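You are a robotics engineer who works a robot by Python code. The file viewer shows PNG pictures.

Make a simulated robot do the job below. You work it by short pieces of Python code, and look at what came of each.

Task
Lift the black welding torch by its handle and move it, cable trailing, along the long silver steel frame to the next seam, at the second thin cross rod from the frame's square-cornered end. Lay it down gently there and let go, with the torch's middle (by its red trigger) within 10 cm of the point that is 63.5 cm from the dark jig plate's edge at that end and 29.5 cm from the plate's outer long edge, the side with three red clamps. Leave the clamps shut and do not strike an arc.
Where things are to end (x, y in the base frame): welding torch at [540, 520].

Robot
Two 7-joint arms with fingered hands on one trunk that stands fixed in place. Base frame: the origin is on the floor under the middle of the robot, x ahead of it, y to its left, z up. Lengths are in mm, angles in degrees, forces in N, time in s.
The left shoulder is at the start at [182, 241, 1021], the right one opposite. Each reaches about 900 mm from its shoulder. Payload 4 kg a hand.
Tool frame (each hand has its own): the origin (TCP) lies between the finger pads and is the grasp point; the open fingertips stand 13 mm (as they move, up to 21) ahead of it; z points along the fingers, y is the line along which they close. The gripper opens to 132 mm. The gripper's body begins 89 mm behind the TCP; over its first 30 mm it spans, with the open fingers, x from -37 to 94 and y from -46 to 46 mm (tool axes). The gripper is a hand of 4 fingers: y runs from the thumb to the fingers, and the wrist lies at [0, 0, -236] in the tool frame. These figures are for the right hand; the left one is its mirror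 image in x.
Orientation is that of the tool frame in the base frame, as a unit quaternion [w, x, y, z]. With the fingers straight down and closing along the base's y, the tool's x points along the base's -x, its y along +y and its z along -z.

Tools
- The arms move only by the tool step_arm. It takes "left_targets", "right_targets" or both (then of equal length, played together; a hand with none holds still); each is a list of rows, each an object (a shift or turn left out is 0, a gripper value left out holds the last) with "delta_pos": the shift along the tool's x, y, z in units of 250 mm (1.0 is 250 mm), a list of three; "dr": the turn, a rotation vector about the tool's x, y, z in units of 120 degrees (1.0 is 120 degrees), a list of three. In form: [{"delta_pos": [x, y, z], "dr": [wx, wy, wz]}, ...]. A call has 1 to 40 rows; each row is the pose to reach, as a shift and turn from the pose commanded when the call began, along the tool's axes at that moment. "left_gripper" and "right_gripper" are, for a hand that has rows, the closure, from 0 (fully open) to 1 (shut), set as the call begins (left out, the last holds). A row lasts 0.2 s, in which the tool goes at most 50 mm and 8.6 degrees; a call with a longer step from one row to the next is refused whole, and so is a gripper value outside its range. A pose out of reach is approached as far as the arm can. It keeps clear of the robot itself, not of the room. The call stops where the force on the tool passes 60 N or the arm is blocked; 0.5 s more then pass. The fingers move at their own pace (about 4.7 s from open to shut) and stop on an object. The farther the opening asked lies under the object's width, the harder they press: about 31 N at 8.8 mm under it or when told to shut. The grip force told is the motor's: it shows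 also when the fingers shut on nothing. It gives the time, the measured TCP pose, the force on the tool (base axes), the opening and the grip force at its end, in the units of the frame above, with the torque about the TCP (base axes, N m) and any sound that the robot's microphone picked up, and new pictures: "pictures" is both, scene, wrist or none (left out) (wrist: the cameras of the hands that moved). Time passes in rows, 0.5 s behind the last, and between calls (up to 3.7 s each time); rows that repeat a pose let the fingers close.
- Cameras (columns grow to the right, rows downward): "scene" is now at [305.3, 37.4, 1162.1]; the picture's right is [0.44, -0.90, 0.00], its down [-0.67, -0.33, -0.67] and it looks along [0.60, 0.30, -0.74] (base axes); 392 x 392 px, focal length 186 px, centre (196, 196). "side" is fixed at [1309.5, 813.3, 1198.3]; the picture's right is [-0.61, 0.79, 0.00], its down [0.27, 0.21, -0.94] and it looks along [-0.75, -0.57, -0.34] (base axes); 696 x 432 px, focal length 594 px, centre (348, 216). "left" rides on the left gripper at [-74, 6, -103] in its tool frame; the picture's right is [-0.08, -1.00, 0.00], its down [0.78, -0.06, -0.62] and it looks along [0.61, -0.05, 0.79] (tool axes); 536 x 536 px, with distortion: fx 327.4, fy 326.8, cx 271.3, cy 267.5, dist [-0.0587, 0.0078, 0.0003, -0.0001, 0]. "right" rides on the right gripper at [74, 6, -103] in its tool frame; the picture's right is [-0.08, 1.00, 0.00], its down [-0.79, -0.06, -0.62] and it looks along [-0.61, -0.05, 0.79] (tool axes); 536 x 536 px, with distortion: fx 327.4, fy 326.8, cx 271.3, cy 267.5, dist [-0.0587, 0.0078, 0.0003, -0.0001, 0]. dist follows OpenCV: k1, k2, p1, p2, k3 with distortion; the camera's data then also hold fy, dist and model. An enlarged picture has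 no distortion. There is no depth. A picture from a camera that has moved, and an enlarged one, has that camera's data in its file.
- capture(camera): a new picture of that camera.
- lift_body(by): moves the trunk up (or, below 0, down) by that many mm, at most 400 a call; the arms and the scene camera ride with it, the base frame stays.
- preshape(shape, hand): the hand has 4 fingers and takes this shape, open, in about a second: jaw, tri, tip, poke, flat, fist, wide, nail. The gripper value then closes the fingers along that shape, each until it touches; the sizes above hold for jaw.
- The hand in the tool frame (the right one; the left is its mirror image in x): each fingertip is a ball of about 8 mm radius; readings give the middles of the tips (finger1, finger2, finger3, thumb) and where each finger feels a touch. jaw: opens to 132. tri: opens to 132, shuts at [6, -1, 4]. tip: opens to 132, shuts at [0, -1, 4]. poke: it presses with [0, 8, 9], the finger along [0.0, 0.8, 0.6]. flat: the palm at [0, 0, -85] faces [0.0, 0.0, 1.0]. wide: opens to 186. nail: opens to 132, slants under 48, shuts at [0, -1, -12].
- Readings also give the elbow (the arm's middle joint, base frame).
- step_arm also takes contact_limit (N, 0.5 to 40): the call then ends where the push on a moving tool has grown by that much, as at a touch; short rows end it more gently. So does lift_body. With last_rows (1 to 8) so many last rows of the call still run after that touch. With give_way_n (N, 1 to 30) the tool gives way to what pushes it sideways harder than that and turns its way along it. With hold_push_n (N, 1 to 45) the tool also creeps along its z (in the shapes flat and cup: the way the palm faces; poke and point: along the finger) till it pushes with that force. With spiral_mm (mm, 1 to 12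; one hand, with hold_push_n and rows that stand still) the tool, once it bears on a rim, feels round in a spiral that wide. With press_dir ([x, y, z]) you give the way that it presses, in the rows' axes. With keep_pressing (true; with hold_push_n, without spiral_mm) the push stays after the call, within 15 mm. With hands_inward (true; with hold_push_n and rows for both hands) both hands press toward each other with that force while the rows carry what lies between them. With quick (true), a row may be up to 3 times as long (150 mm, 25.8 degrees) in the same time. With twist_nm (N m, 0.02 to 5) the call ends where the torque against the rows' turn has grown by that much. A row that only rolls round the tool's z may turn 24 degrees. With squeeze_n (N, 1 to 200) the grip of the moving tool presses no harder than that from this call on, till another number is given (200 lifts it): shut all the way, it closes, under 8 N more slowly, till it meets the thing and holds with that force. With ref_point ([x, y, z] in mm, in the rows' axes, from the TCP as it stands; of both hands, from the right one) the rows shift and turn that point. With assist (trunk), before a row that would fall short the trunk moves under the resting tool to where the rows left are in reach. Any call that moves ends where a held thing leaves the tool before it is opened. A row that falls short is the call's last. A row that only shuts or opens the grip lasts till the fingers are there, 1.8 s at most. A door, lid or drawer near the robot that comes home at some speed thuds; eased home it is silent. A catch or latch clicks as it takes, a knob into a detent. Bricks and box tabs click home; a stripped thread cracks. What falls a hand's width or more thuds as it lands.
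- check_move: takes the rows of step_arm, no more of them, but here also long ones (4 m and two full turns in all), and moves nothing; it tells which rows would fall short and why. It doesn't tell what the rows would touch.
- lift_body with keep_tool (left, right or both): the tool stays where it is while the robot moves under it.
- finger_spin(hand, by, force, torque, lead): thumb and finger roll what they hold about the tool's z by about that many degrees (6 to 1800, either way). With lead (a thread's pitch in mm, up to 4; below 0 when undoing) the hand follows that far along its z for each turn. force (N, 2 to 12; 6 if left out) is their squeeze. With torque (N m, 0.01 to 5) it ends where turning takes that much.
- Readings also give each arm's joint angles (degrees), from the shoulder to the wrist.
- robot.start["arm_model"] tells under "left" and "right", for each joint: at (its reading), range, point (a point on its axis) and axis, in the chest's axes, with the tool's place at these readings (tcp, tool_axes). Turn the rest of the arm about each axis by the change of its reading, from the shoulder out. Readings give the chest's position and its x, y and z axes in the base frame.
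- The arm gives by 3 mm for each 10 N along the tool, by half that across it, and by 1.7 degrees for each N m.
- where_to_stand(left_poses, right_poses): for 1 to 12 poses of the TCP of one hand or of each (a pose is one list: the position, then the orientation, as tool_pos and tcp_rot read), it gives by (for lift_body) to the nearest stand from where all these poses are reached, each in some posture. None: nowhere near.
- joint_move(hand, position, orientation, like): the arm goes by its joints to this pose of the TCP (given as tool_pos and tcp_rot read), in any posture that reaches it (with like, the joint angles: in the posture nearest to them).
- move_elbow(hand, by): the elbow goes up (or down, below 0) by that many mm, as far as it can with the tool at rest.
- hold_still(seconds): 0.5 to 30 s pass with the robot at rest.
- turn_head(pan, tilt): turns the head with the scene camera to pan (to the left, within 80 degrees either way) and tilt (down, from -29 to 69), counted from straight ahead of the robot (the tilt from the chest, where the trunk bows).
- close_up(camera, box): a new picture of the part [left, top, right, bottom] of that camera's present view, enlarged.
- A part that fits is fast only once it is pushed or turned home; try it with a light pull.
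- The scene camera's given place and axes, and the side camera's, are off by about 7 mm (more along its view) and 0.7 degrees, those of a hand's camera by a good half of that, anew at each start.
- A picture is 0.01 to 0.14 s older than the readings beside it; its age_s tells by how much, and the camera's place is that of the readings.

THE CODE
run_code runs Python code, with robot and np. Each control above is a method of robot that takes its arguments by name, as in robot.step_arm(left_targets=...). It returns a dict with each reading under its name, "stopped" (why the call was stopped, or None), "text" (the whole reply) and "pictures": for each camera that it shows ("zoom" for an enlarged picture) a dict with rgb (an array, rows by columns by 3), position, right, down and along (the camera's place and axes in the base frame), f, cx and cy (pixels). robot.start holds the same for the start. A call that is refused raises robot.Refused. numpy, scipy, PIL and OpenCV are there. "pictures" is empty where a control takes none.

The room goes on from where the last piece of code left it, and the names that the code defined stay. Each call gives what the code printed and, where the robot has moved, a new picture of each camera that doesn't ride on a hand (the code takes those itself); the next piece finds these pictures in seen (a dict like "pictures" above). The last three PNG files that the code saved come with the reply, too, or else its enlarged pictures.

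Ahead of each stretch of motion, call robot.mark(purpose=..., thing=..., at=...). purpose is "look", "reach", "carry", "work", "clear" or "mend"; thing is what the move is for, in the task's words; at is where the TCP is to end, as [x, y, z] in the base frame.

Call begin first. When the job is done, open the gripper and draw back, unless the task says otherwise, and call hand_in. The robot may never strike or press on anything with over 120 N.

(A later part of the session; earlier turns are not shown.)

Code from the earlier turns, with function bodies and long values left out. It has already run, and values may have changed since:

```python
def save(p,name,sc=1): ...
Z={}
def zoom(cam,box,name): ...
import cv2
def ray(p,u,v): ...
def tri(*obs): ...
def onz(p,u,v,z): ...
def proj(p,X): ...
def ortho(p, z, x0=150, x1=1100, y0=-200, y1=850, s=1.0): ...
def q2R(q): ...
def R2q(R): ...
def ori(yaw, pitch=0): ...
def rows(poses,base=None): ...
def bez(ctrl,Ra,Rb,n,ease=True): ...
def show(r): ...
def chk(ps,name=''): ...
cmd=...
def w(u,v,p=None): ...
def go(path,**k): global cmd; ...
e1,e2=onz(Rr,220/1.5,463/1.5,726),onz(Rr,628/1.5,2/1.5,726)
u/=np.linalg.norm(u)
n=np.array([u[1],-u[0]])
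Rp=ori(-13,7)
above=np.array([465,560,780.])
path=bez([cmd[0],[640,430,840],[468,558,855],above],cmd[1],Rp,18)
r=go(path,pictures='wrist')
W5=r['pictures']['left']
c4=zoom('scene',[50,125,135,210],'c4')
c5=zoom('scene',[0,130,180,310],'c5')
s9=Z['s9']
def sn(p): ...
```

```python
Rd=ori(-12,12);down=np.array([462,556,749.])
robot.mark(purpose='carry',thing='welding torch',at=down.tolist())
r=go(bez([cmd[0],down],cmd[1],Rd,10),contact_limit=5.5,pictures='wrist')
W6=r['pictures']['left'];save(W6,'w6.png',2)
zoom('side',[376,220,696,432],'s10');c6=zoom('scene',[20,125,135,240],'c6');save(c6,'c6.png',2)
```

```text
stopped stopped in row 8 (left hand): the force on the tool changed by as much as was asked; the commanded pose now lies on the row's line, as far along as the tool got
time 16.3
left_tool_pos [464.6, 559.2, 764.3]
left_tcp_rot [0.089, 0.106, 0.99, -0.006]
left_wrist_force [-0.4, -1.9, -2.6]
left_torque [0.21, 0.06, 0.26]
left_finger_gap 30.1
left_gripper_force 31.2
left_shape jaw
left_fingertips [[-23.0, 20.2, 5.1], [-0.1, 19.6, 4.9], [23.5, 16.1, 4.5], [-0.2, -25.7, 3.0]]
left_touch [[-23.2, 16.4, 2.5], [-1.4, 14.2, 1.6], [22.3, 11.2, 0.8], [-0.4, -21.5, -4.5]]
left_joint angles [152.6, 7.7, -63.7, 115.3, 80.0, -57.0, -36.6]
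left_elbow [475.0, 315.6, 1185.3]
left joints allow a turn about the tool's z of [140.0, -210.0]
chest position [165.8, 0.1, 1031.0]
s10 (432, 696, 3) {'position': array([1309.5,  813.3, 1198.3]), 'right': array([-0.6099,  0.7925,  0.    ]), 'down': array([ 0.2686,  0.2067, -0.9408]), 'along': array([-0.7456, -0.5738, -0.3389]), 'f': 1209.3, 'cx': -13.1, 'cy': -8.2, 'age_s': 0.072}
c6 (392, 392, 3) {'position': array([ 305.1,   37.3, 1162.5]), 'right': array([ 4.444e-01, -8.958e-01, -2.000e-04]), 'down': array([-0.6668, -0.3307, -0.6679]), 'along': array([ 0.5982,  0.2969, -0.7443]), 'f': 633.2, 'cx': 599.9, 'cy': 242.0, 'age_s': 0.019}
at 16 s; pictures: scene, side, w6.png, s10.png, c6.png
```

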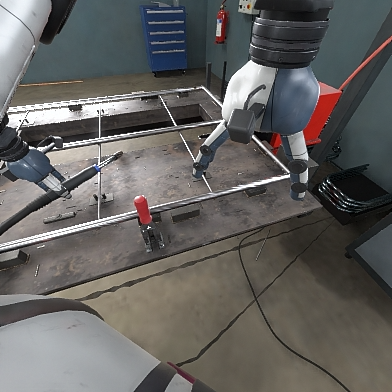

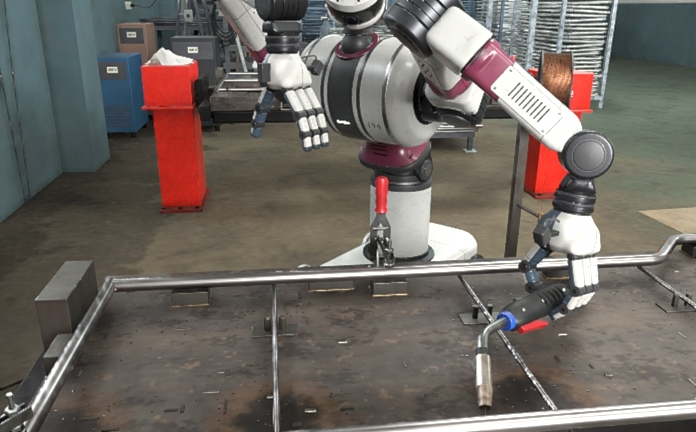

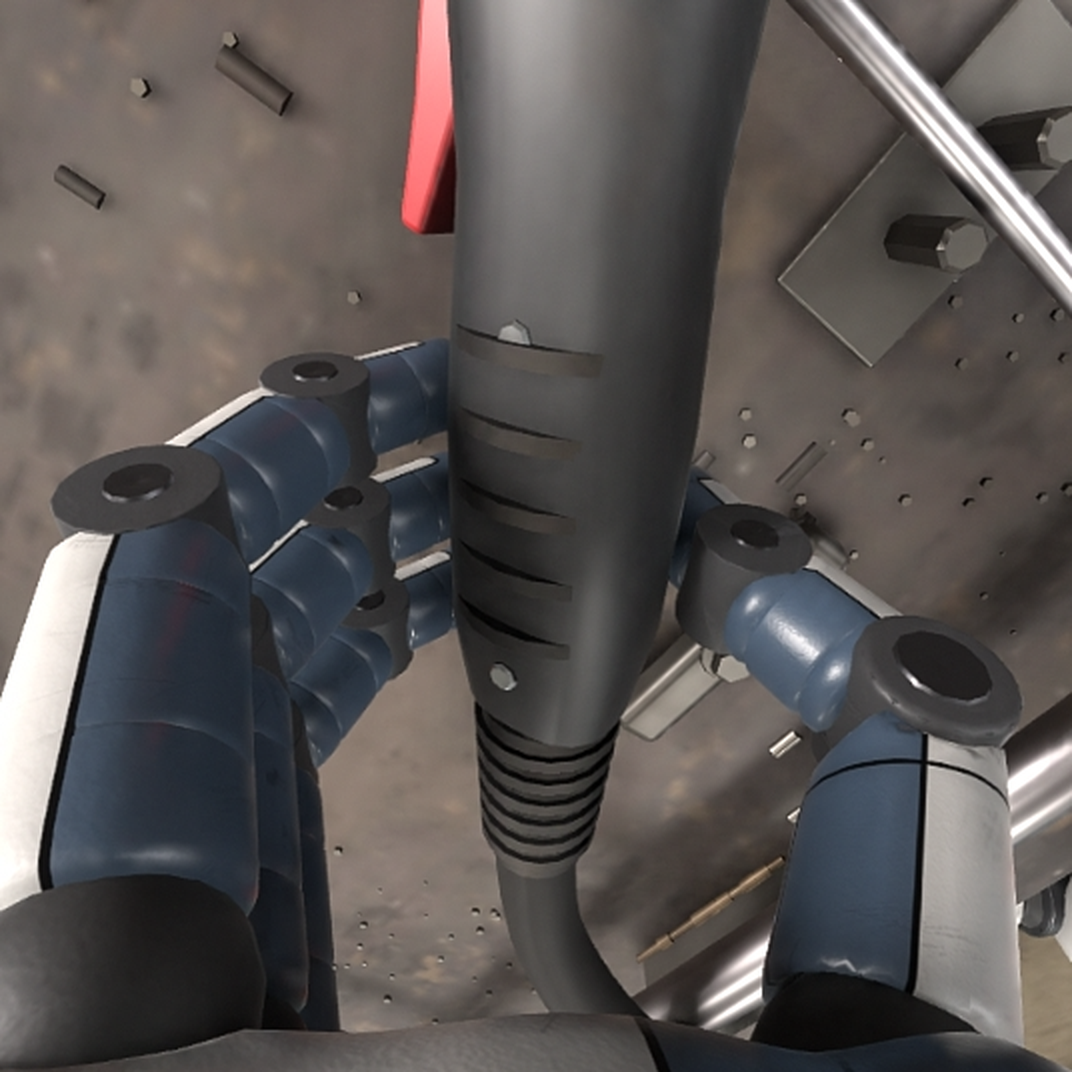

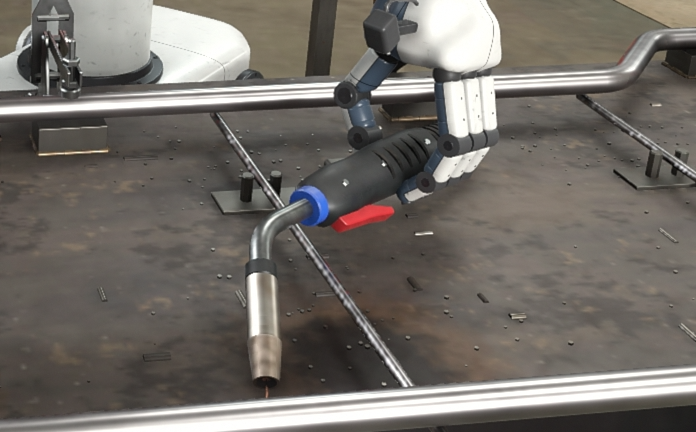

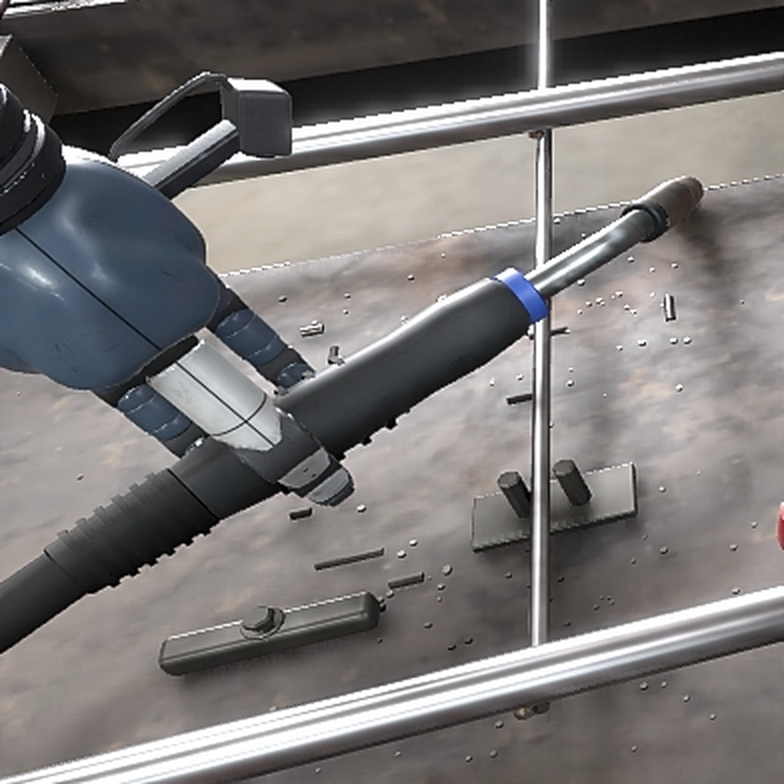

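```python
d2=np.array([464.3,558,754.])
r=go([(cmd[0]+(d2-cmd[0])*k/5,cmd[1]) for k in range(1,6)],contact_limit=5,pictures='wrist')
W7=r['pictures']['left'];save(W7,'w7.png',2)
s11=zoom('side',[376,220,696,432],'s11');c7=zoom('scene',[20,125,135,240],'c7');save(c7,'c7.png',2)
```

```text
stopped None
time 17.9
left_tool_pos [462.7, 557.4, 752.3]
left_tcp_rot [0.093, 0.105, 0.99, -0.009]
left_wrist_force [-0.4, -2.1, -6.3]
left_torque [0.07, 0.09, 0.34]
left_finger_gap 18.9
left_gripper_force 30.8
left_shape jaw
left_fingertips [[-22.6, 15.2, 3.9], [0.1, 7.7, 2.1], [23.4, 3.3, 0.2], [0.1, -9.2, -3.2]]
left_touch [[-23.9, 17.1, -5.0], [-1.4, 14.7, -9.2], None, [-0.9, -15.4, -20.4]]
left_joint angles [152.1, 9.0, -62.2, 115.4, 81.5, -56.1, -38.2]
left_elbow [476.4, 319.3, 1180.8]
left joints allow a turn about the tool's z of [140.0, -210.0]
chest position [166.2, 0.3, 1030.8]
s11 (432, 696, 3) {'position': array([1309.5,  813.3, 1198.3]), 'right': array([-0.6099,  0.7925,  0.    ]), 'down': array([ 0.2686,  0.2067, -0.9408]), 'along': array([-0.7456, -0.5738, -0.3389]), 'f': 1209.3, 'cx': -13.1, 'cy': -8.2, 'age_s': 0.077}
c7 (392, 392, 3) {'position': array([ 305.3,   37.8, 1162.4]), 'right': array([ 4.444e-01, -8.958e-01,  1.000e-04]), 'down': array([-0.667 , -0.331 , -0.6675]), 'along': array([ 0.598 ,  0.2966, -0.7446]), 'f': 633.2, 'cx': 599.9, 'cy': 242.0, 'age_s': 0.024}
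at 19 s; pictures: scene, side, w7.png, s11.png, c7.png
```

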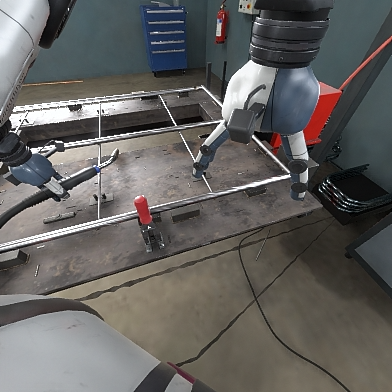

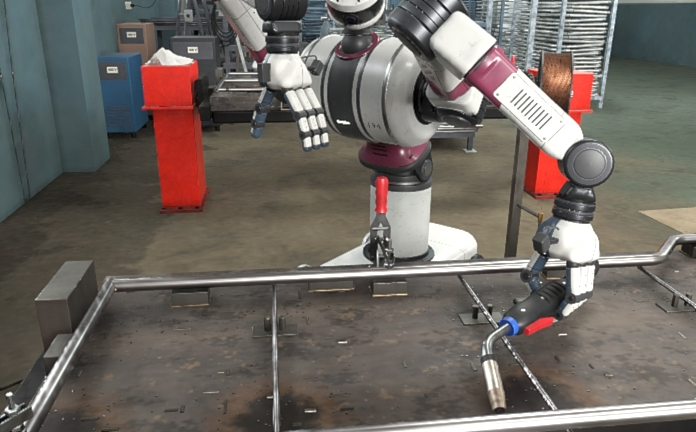

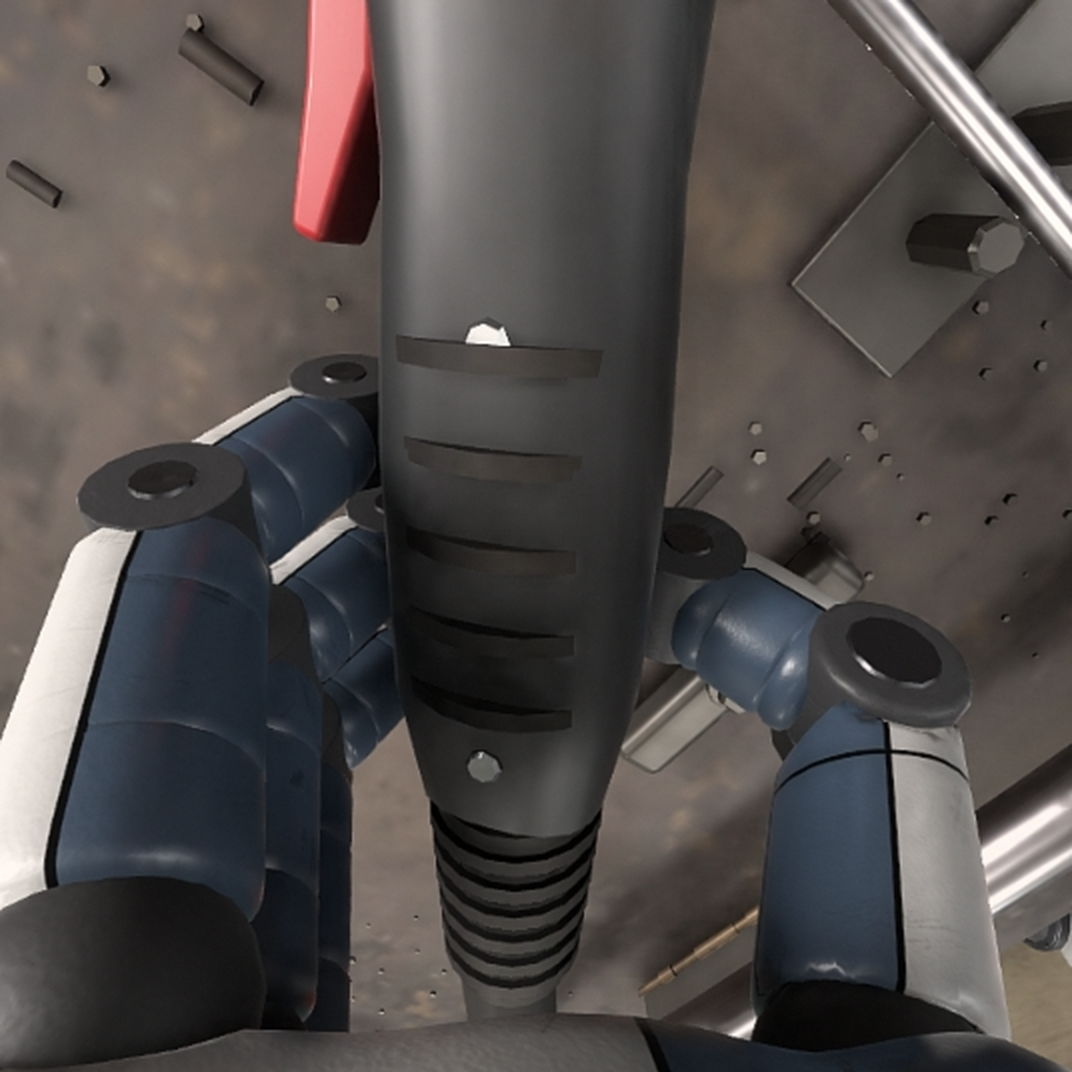

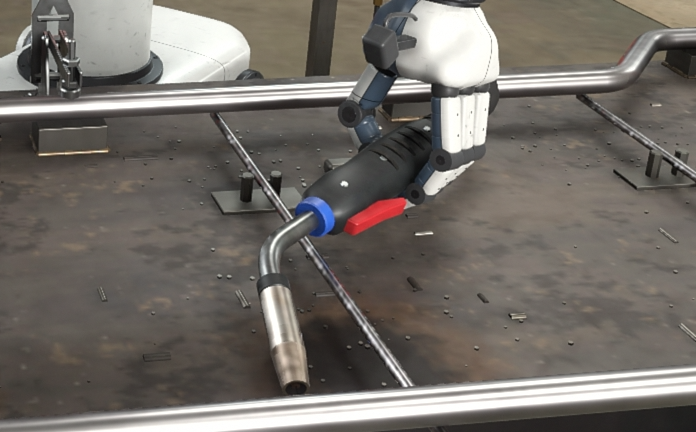

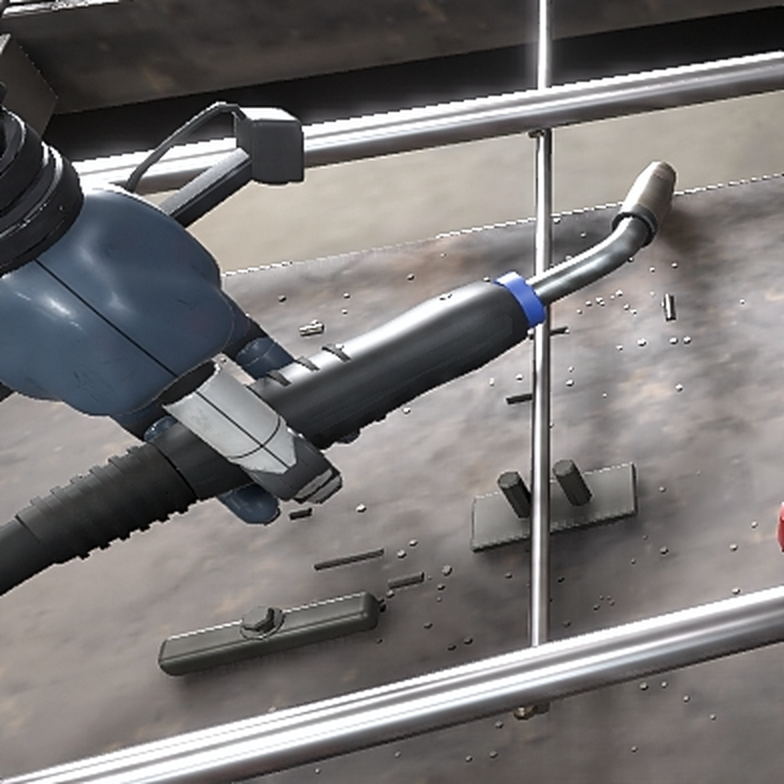

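```python
W8=robot.capture(camera='left')['pictures']['left'];save(W8,'w8.png',2)
for nm,a,b in [('blue',(315,216),(521,299)),('ring',(273,281),(635,225)),('tip',(294,387),(662,170))]:
    X,e=tri((s11,*a),w(*b,c7));print(nm,X,e,sn(X))
zoom('side',[480,270,620,357],'s12');
```

```text
blue [585.2 543.6 766.4] [0.3, 0.3] (np.float64(636.0), np.float64(348.0))
ring [663.3 549.  756.5] [0.7, 0.7] (np.float64(585.0), np.float64(407.0))
tip [728.2 595.8 736.6] [0.7, 0.7] (np.float64(571.0), np.float64(486.0))
s12 (432, 696, 3) {'position': array([1309.5,  813.3, 1198.3]), 'right': array([-0.6099,  0.7925,  0.    ]), 'down': array([ 0.2686,  0.2067, -0.9408]), 'along': array([-0.7456, -0.5738, -0.3389]), 'f': 2946.8, 'cx': -655.0, 'cy': -268.1, 'age_s': 0.077}
at 19 s; pictures: w8.png, s12.png
```

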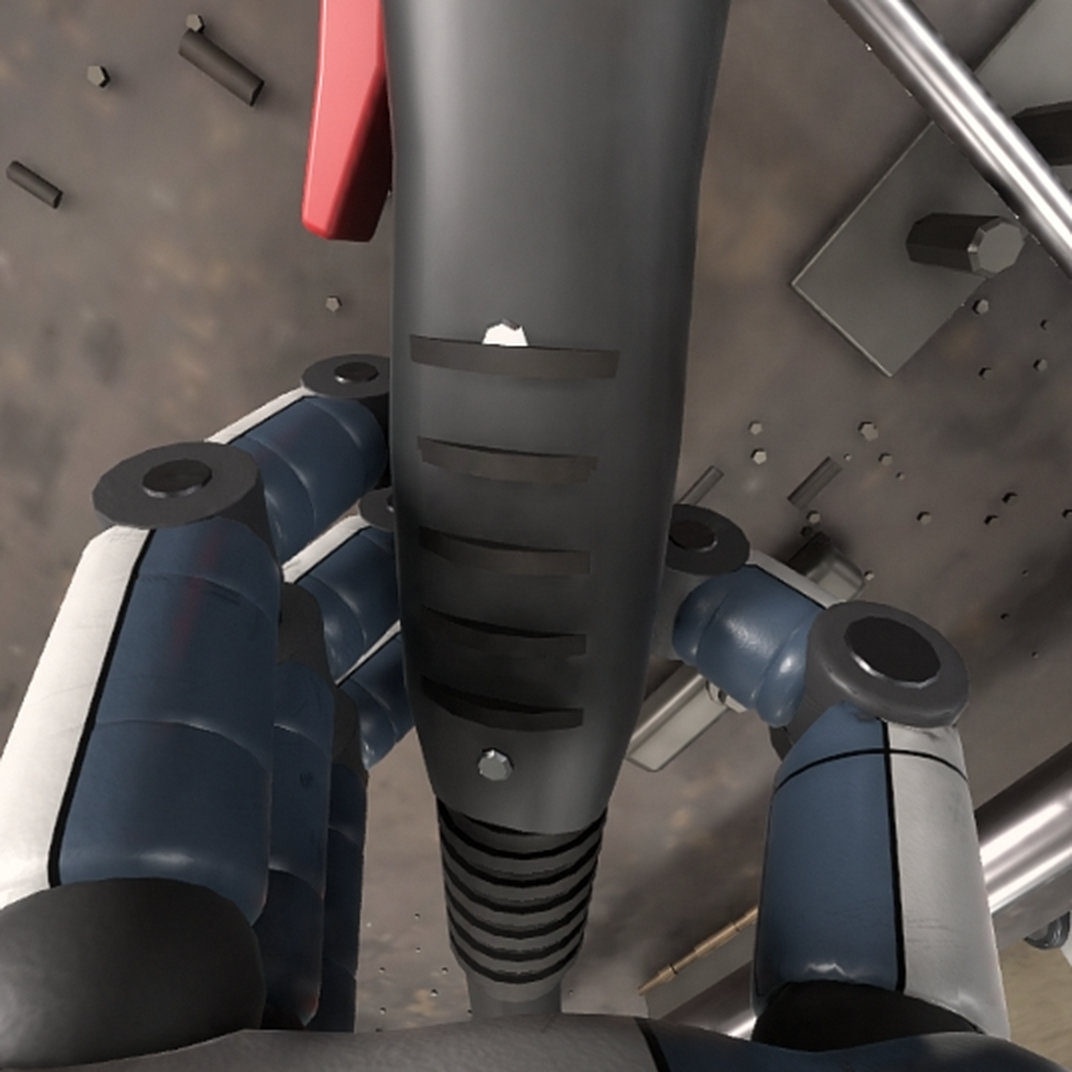

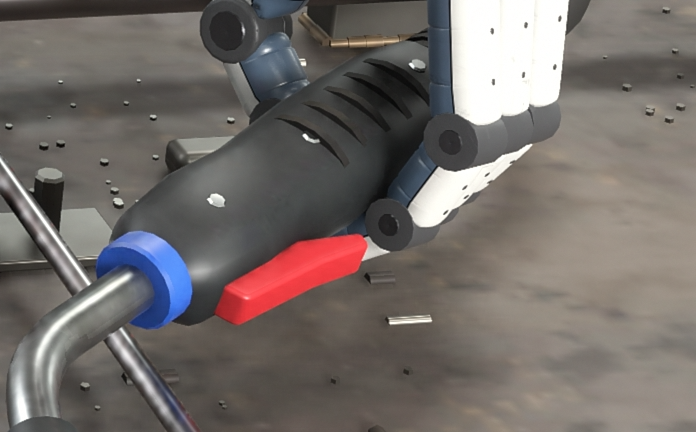

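```python
d3=cmd[0]+[0,0,-5]
robot.mark(purpose='clear',thing='welding torch',at=d3.tolist())
r=go([(cmd[0]+(d3-cmd[0])*min(k/4,1),cmd[1]) for k in range(1,11)],left_gripper=0.36,pictures='wrist')
print([l for l in r['text'].split('\n') if not l.startswith(('left','right'))])
W9=r['pictures']['left'];save(W9,'w9.png',2)
s13=zoom('side',[376,220,696,432],'s13');c8=zoom('scene',[20,125,135,240],'c8');save(c8,'c8.png',2)
```

```text
stopped None
time 20.8
left_tool_pos [462.5, 556.3, 746.6]
left_tcp_rot [0.093, 0.106, 0.99, -0.009]
left_wrist_force [-0.5, -0.9, -0.3]
left_mean force [-0.22, 0.0, 0.12]
left_torque [-0.02, -0.01, -0.02]
left_finger_gap 84.8
left_gripper_force 0.1
left_shape jaw
left_fingertips [[-23.7, 50.1, 5.1], [0.9, 50.4, 4.9], [23.3, 49.4, 5.2], [-0.6, -51.4, 3.7]]
left_joint angles [151.7, 9.5, -61.5, 115.4, 82.0, -55.5, -38.7]
left_elbow [478.2, 325.7, 1177.4]
left joints allow a turn about the tool's z of [140.0, -210.0]
chest position [165.8, -0.0, 1031.1]
['time: 20.8', 'trunk travel left (down, up): [-43.0, 308.0]', 'chest position: [165.8, -0.0, 1031.1]', 'chest axes: [[0.8551, 0.0, -0.5184], [0.0, 1.0, 0.0], [0.5184, 0.0, 0.8551]]', 'head pan, tilt: [26.4, 48.1]']
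s13 (432, 696, 3) {'position': array([1309.5,  813.3, 1198.3]), 'right': array([-0.6099,  0.7925,  0.    ]), 'down': array([ 0.2686,  0.2067, -0.9408]), 'along': array([-0.7456, -0.5738, -0.3389]), 'f': 1209.3, 'cx': -13.1, 'cy': -8.2, 'age_s': 0.101}
c8 (392, 392, 3) {'position': array([ 305. ,   37.4, 1162.5]), 'right': array([ 0.4444, -0.8958,  0.    ]), 'down': array([-0.6668, -0.3308, -0.6678]), 'along': array([ 0.5982,  0.2968, -0.7443]), 'f': 633.2, 'cx': 599.9, 'cy': 242.0, 'age_s': 0.014}
at 21 s; pictures: scene, side, w9.png, s13.png, c8.png
```

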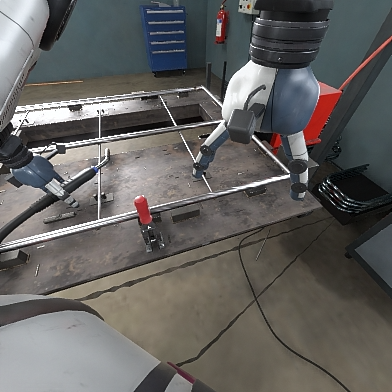

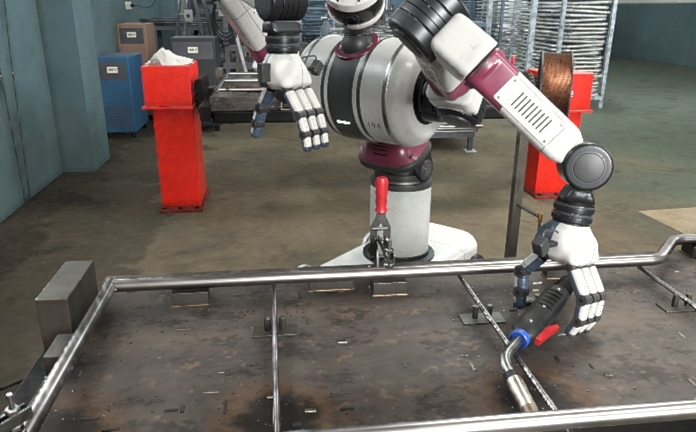

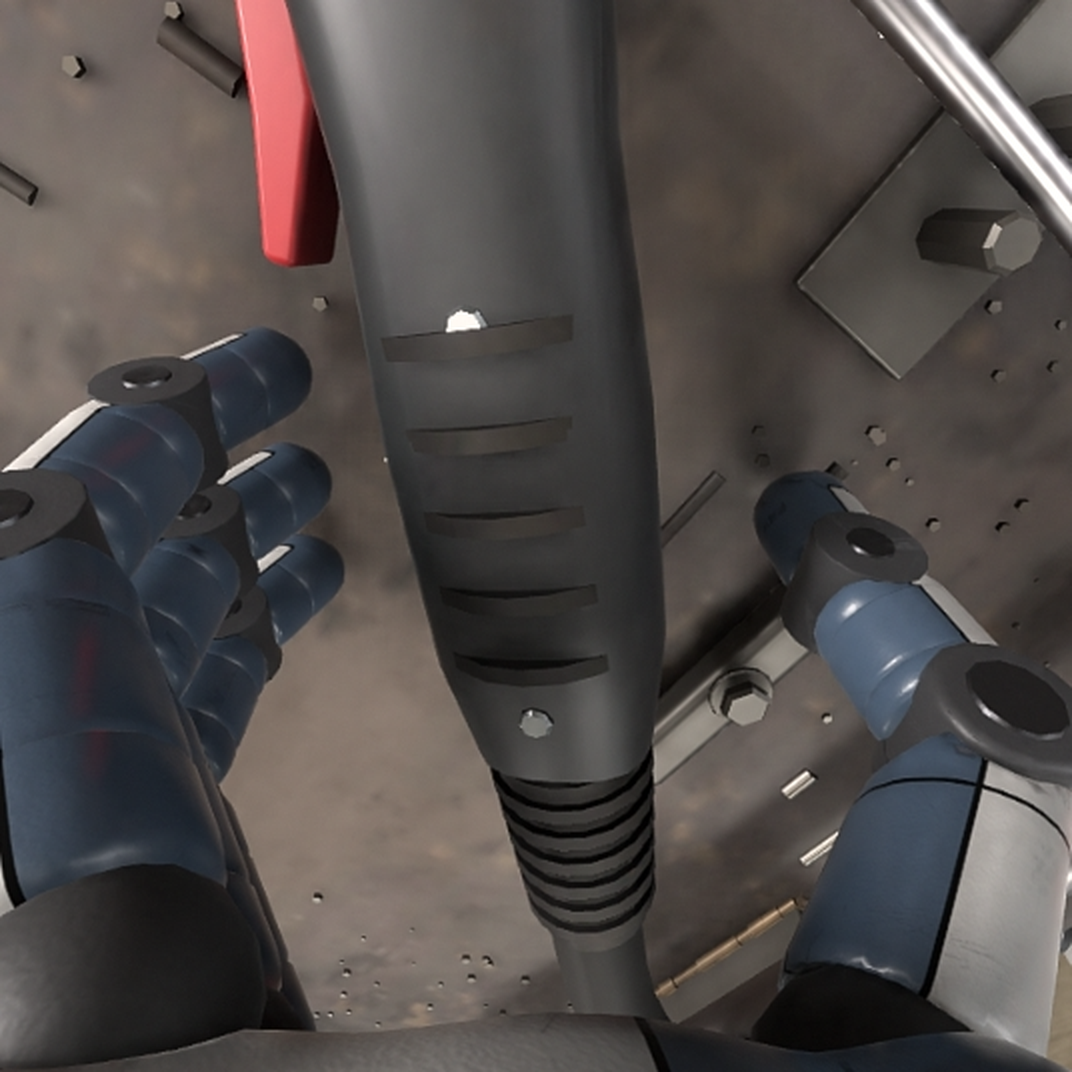

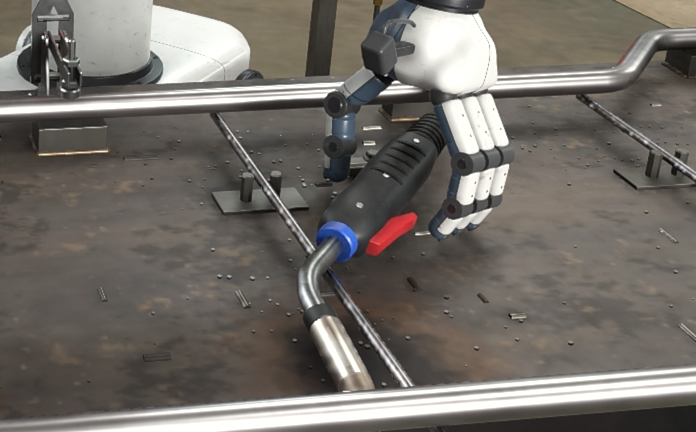

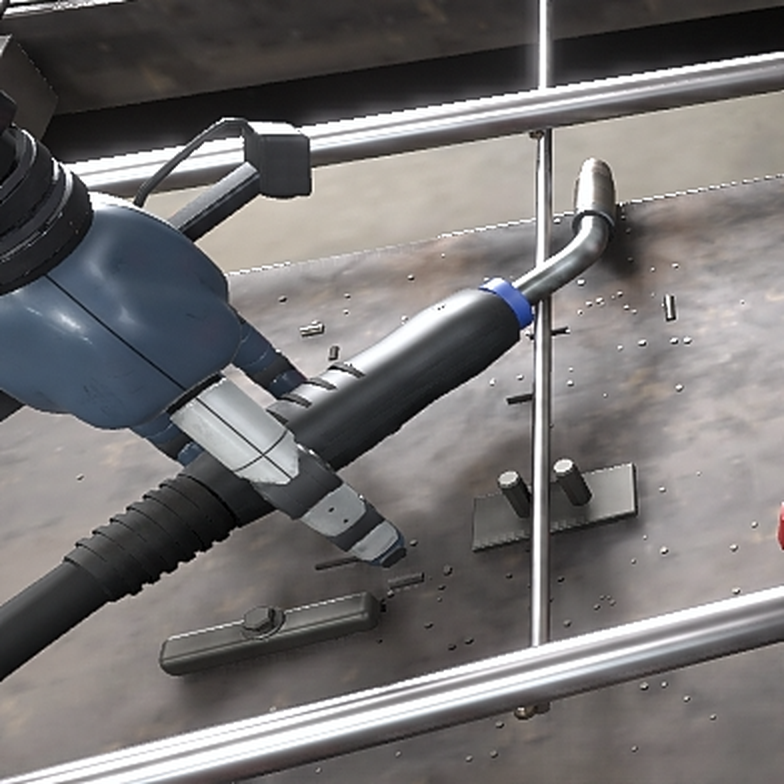

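```python
end=np.array([440,556,900.])
robot.mark(purpose='clear',thing='welding torch',at=end.tolist())
path=bez([cmd[0],cmd[0]+[-14,2,80],end],cmd[1],ori(-8,5),9)
chk(path)
r=go(path,left_gripper=0.0,pictures='wrist')
W10=r['pictures']['left'];save(W10,'w10.png',2)
s14=zoom('side',[376,220,696,432],'s14');c9=zoom('scene',[20,125,135,240],'c9');save(c9,'c9.png',2)
```

```text
every row is in reach
stopped None
time 23.1
left_tool_pos [435.5, 557.5, 896.8]
left_tcp_rot [0.05, 0.068, 0.996, -0.007]
left_wrist_force [0.3, 0.0, -0.5]
left_torque [0.02, 0.01, 0.03]
left_finger_gap 131.7
left_gripper_force 0.1
left_shape jaw
left_fingertips [[-22.8, 74.2, 5.2], [0.0, 74.4, 5.2], [23.1, 73.9, 5.9], [-0.9, -75.9, 2.7]]
left_joint angles [155.1, -2.1, -84.3, 114.0, 65.2, -76.5, -25.1]
left_elbow [472.4, 260.1, 1206.4]
left joints allow a turn about the tool's z of [150.0, -200.0]
chest position [166.4, 0.1, 1029.8]
s14 (432, 696, 3) {'position': array([1309.5,  813.3, 1198.3]), 'right': array([-0.6099,  0.7925,  0.    ]), 'down': array([ 0.2686,  0.2067, -0.9408]), 'along': array([-0.7456, -0.5738, -0.3389]), 'f': 1209.3, 'cx': -13.1, 'cy': -8.2, 'age_s': 0.057}
c9 (392, 392, 3) {'position': array([ 306.8,   37.4, 1160.8]), 'right': array([ 4.444e-01, -8.958e-01, -2.000e-04]), 'down': array([-0.6672, -0.3308, -0.6673]), 'along': array([ 0.5978,  0.2967, -0.7448]), 'f': 633.2, 'cx': 599.9, 'cy': 242.0, 'age_s': 0.037}
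at 23 s; pictures: scene, side, w10.png, s14.png, c9.png
```

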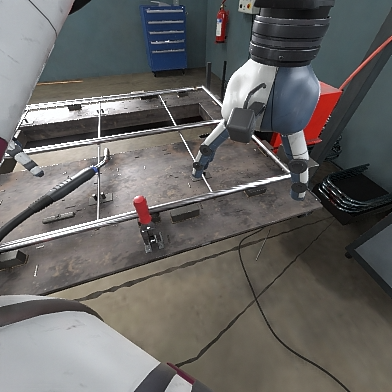

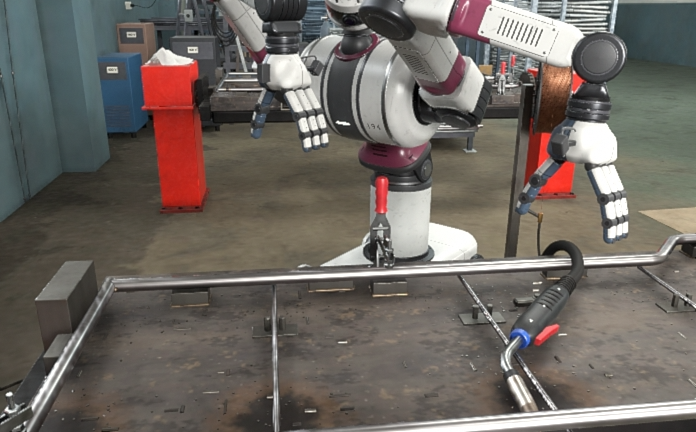

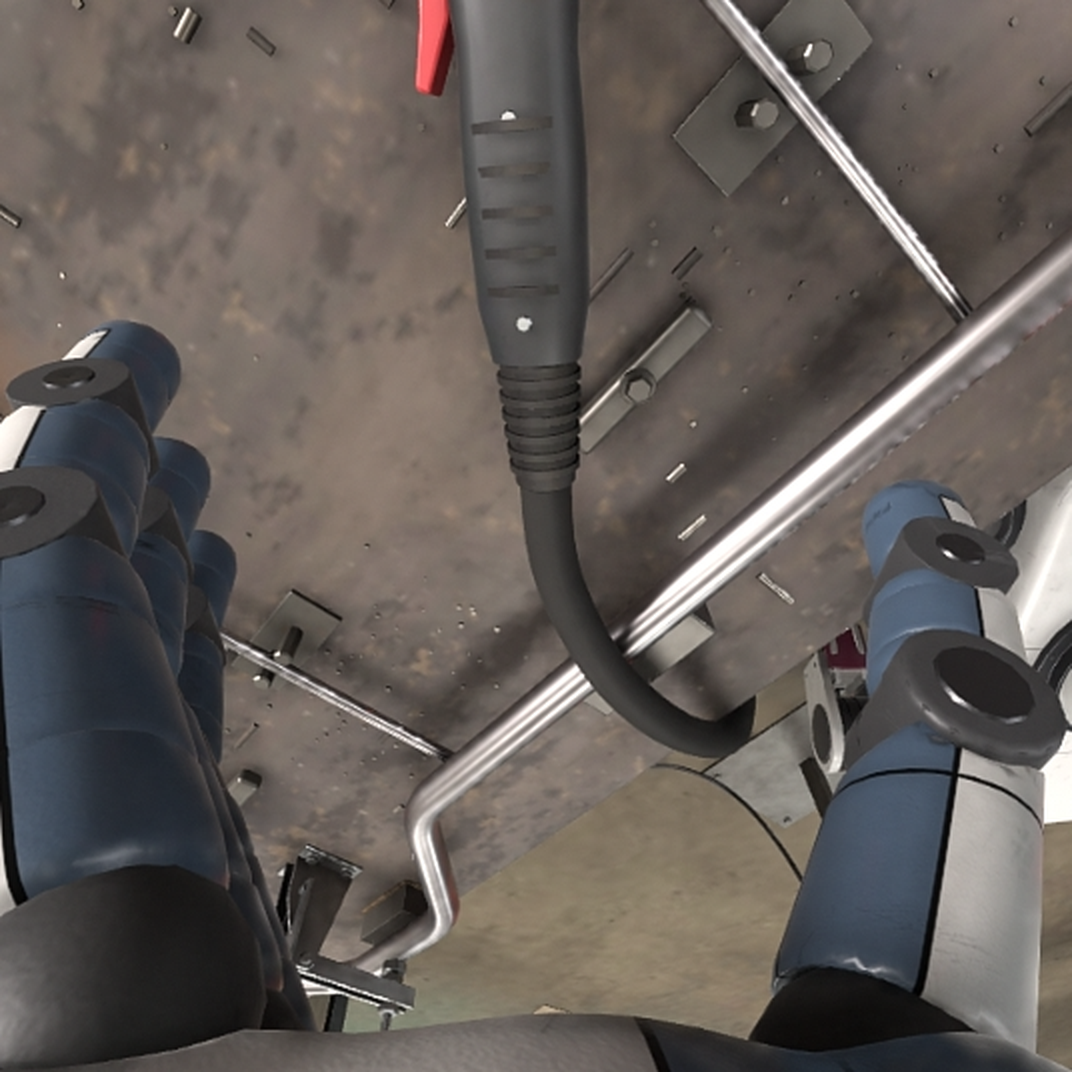

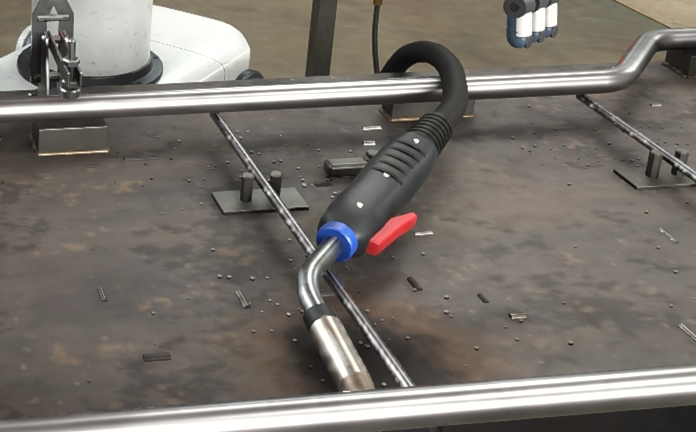

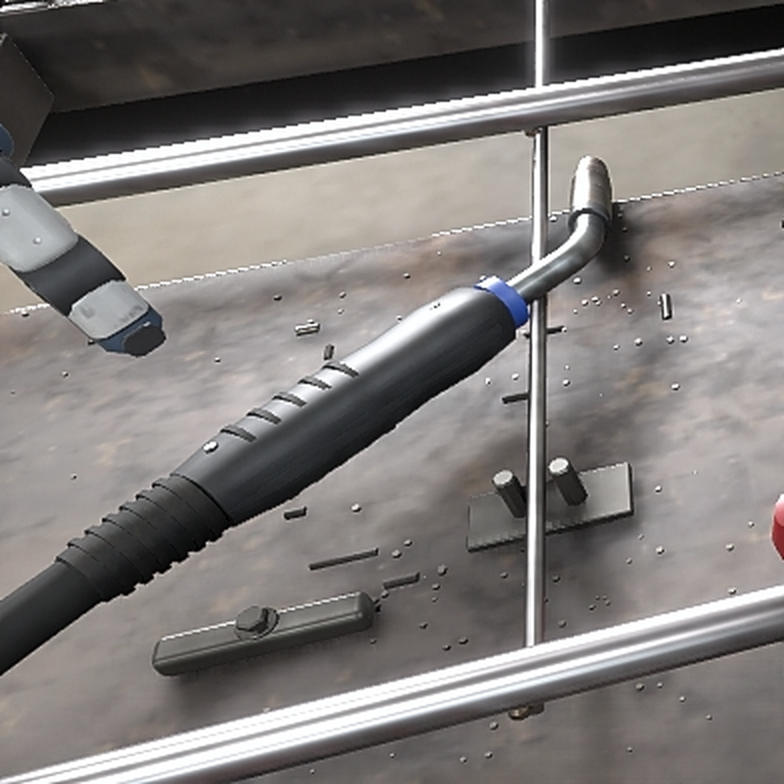

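```python
b,_=tri((s14,338,241),w(504,301,c9));sf,_=tri((s14,359,204),w(436,305,c9));sm,_=tri((s14,386,175),w(508,116,W10));te,_=tri((s14,412,215),w(428,93,W10))
tf=onz(s14,375,249,te[2]-3)
T=np.array([540,520]);Tw=e1[:2]+635*u+295*n
for nm,X in [('blue',b),('handle by trigger',(sf+sm)/2),('trigger centre',(te+tf)/2)]:
    print(nm,X,sn(X),'dist',np.linalg.norm(X[:2]-T).round(),np.linalg.norm(X[:2]-Tw).round())
a=np.array(Z['s13']['rgb'],float)[200:390,290:420];c=np.array(s14['rgb'],float)[200:390,290:420]
print('shift since release px',cv2.phaseCorrelate(a.mean(2),c.mean(2)))
```

```text
blue [588.6 562.5 755. ] (np.float64(647.0), np.float64(364.0)) dist 65.0 70.0
handle by trigger [531.5  563.8  770.95] (np.float64(689.0), np.float64(324.0)) dist 45.0 61.0
trigger centre [539.8  585.15 747.7 ] (np.float64(698.0), np.float64(345.0)) dist 65.0 81.0
shift since release px ((0.5232669897078068, -0.056018620101852434), 0.9429540671332475)
at 23 s; pictures: none, as the robot has not moved
```

Request:
hand_in()

```text
Handed in.
```

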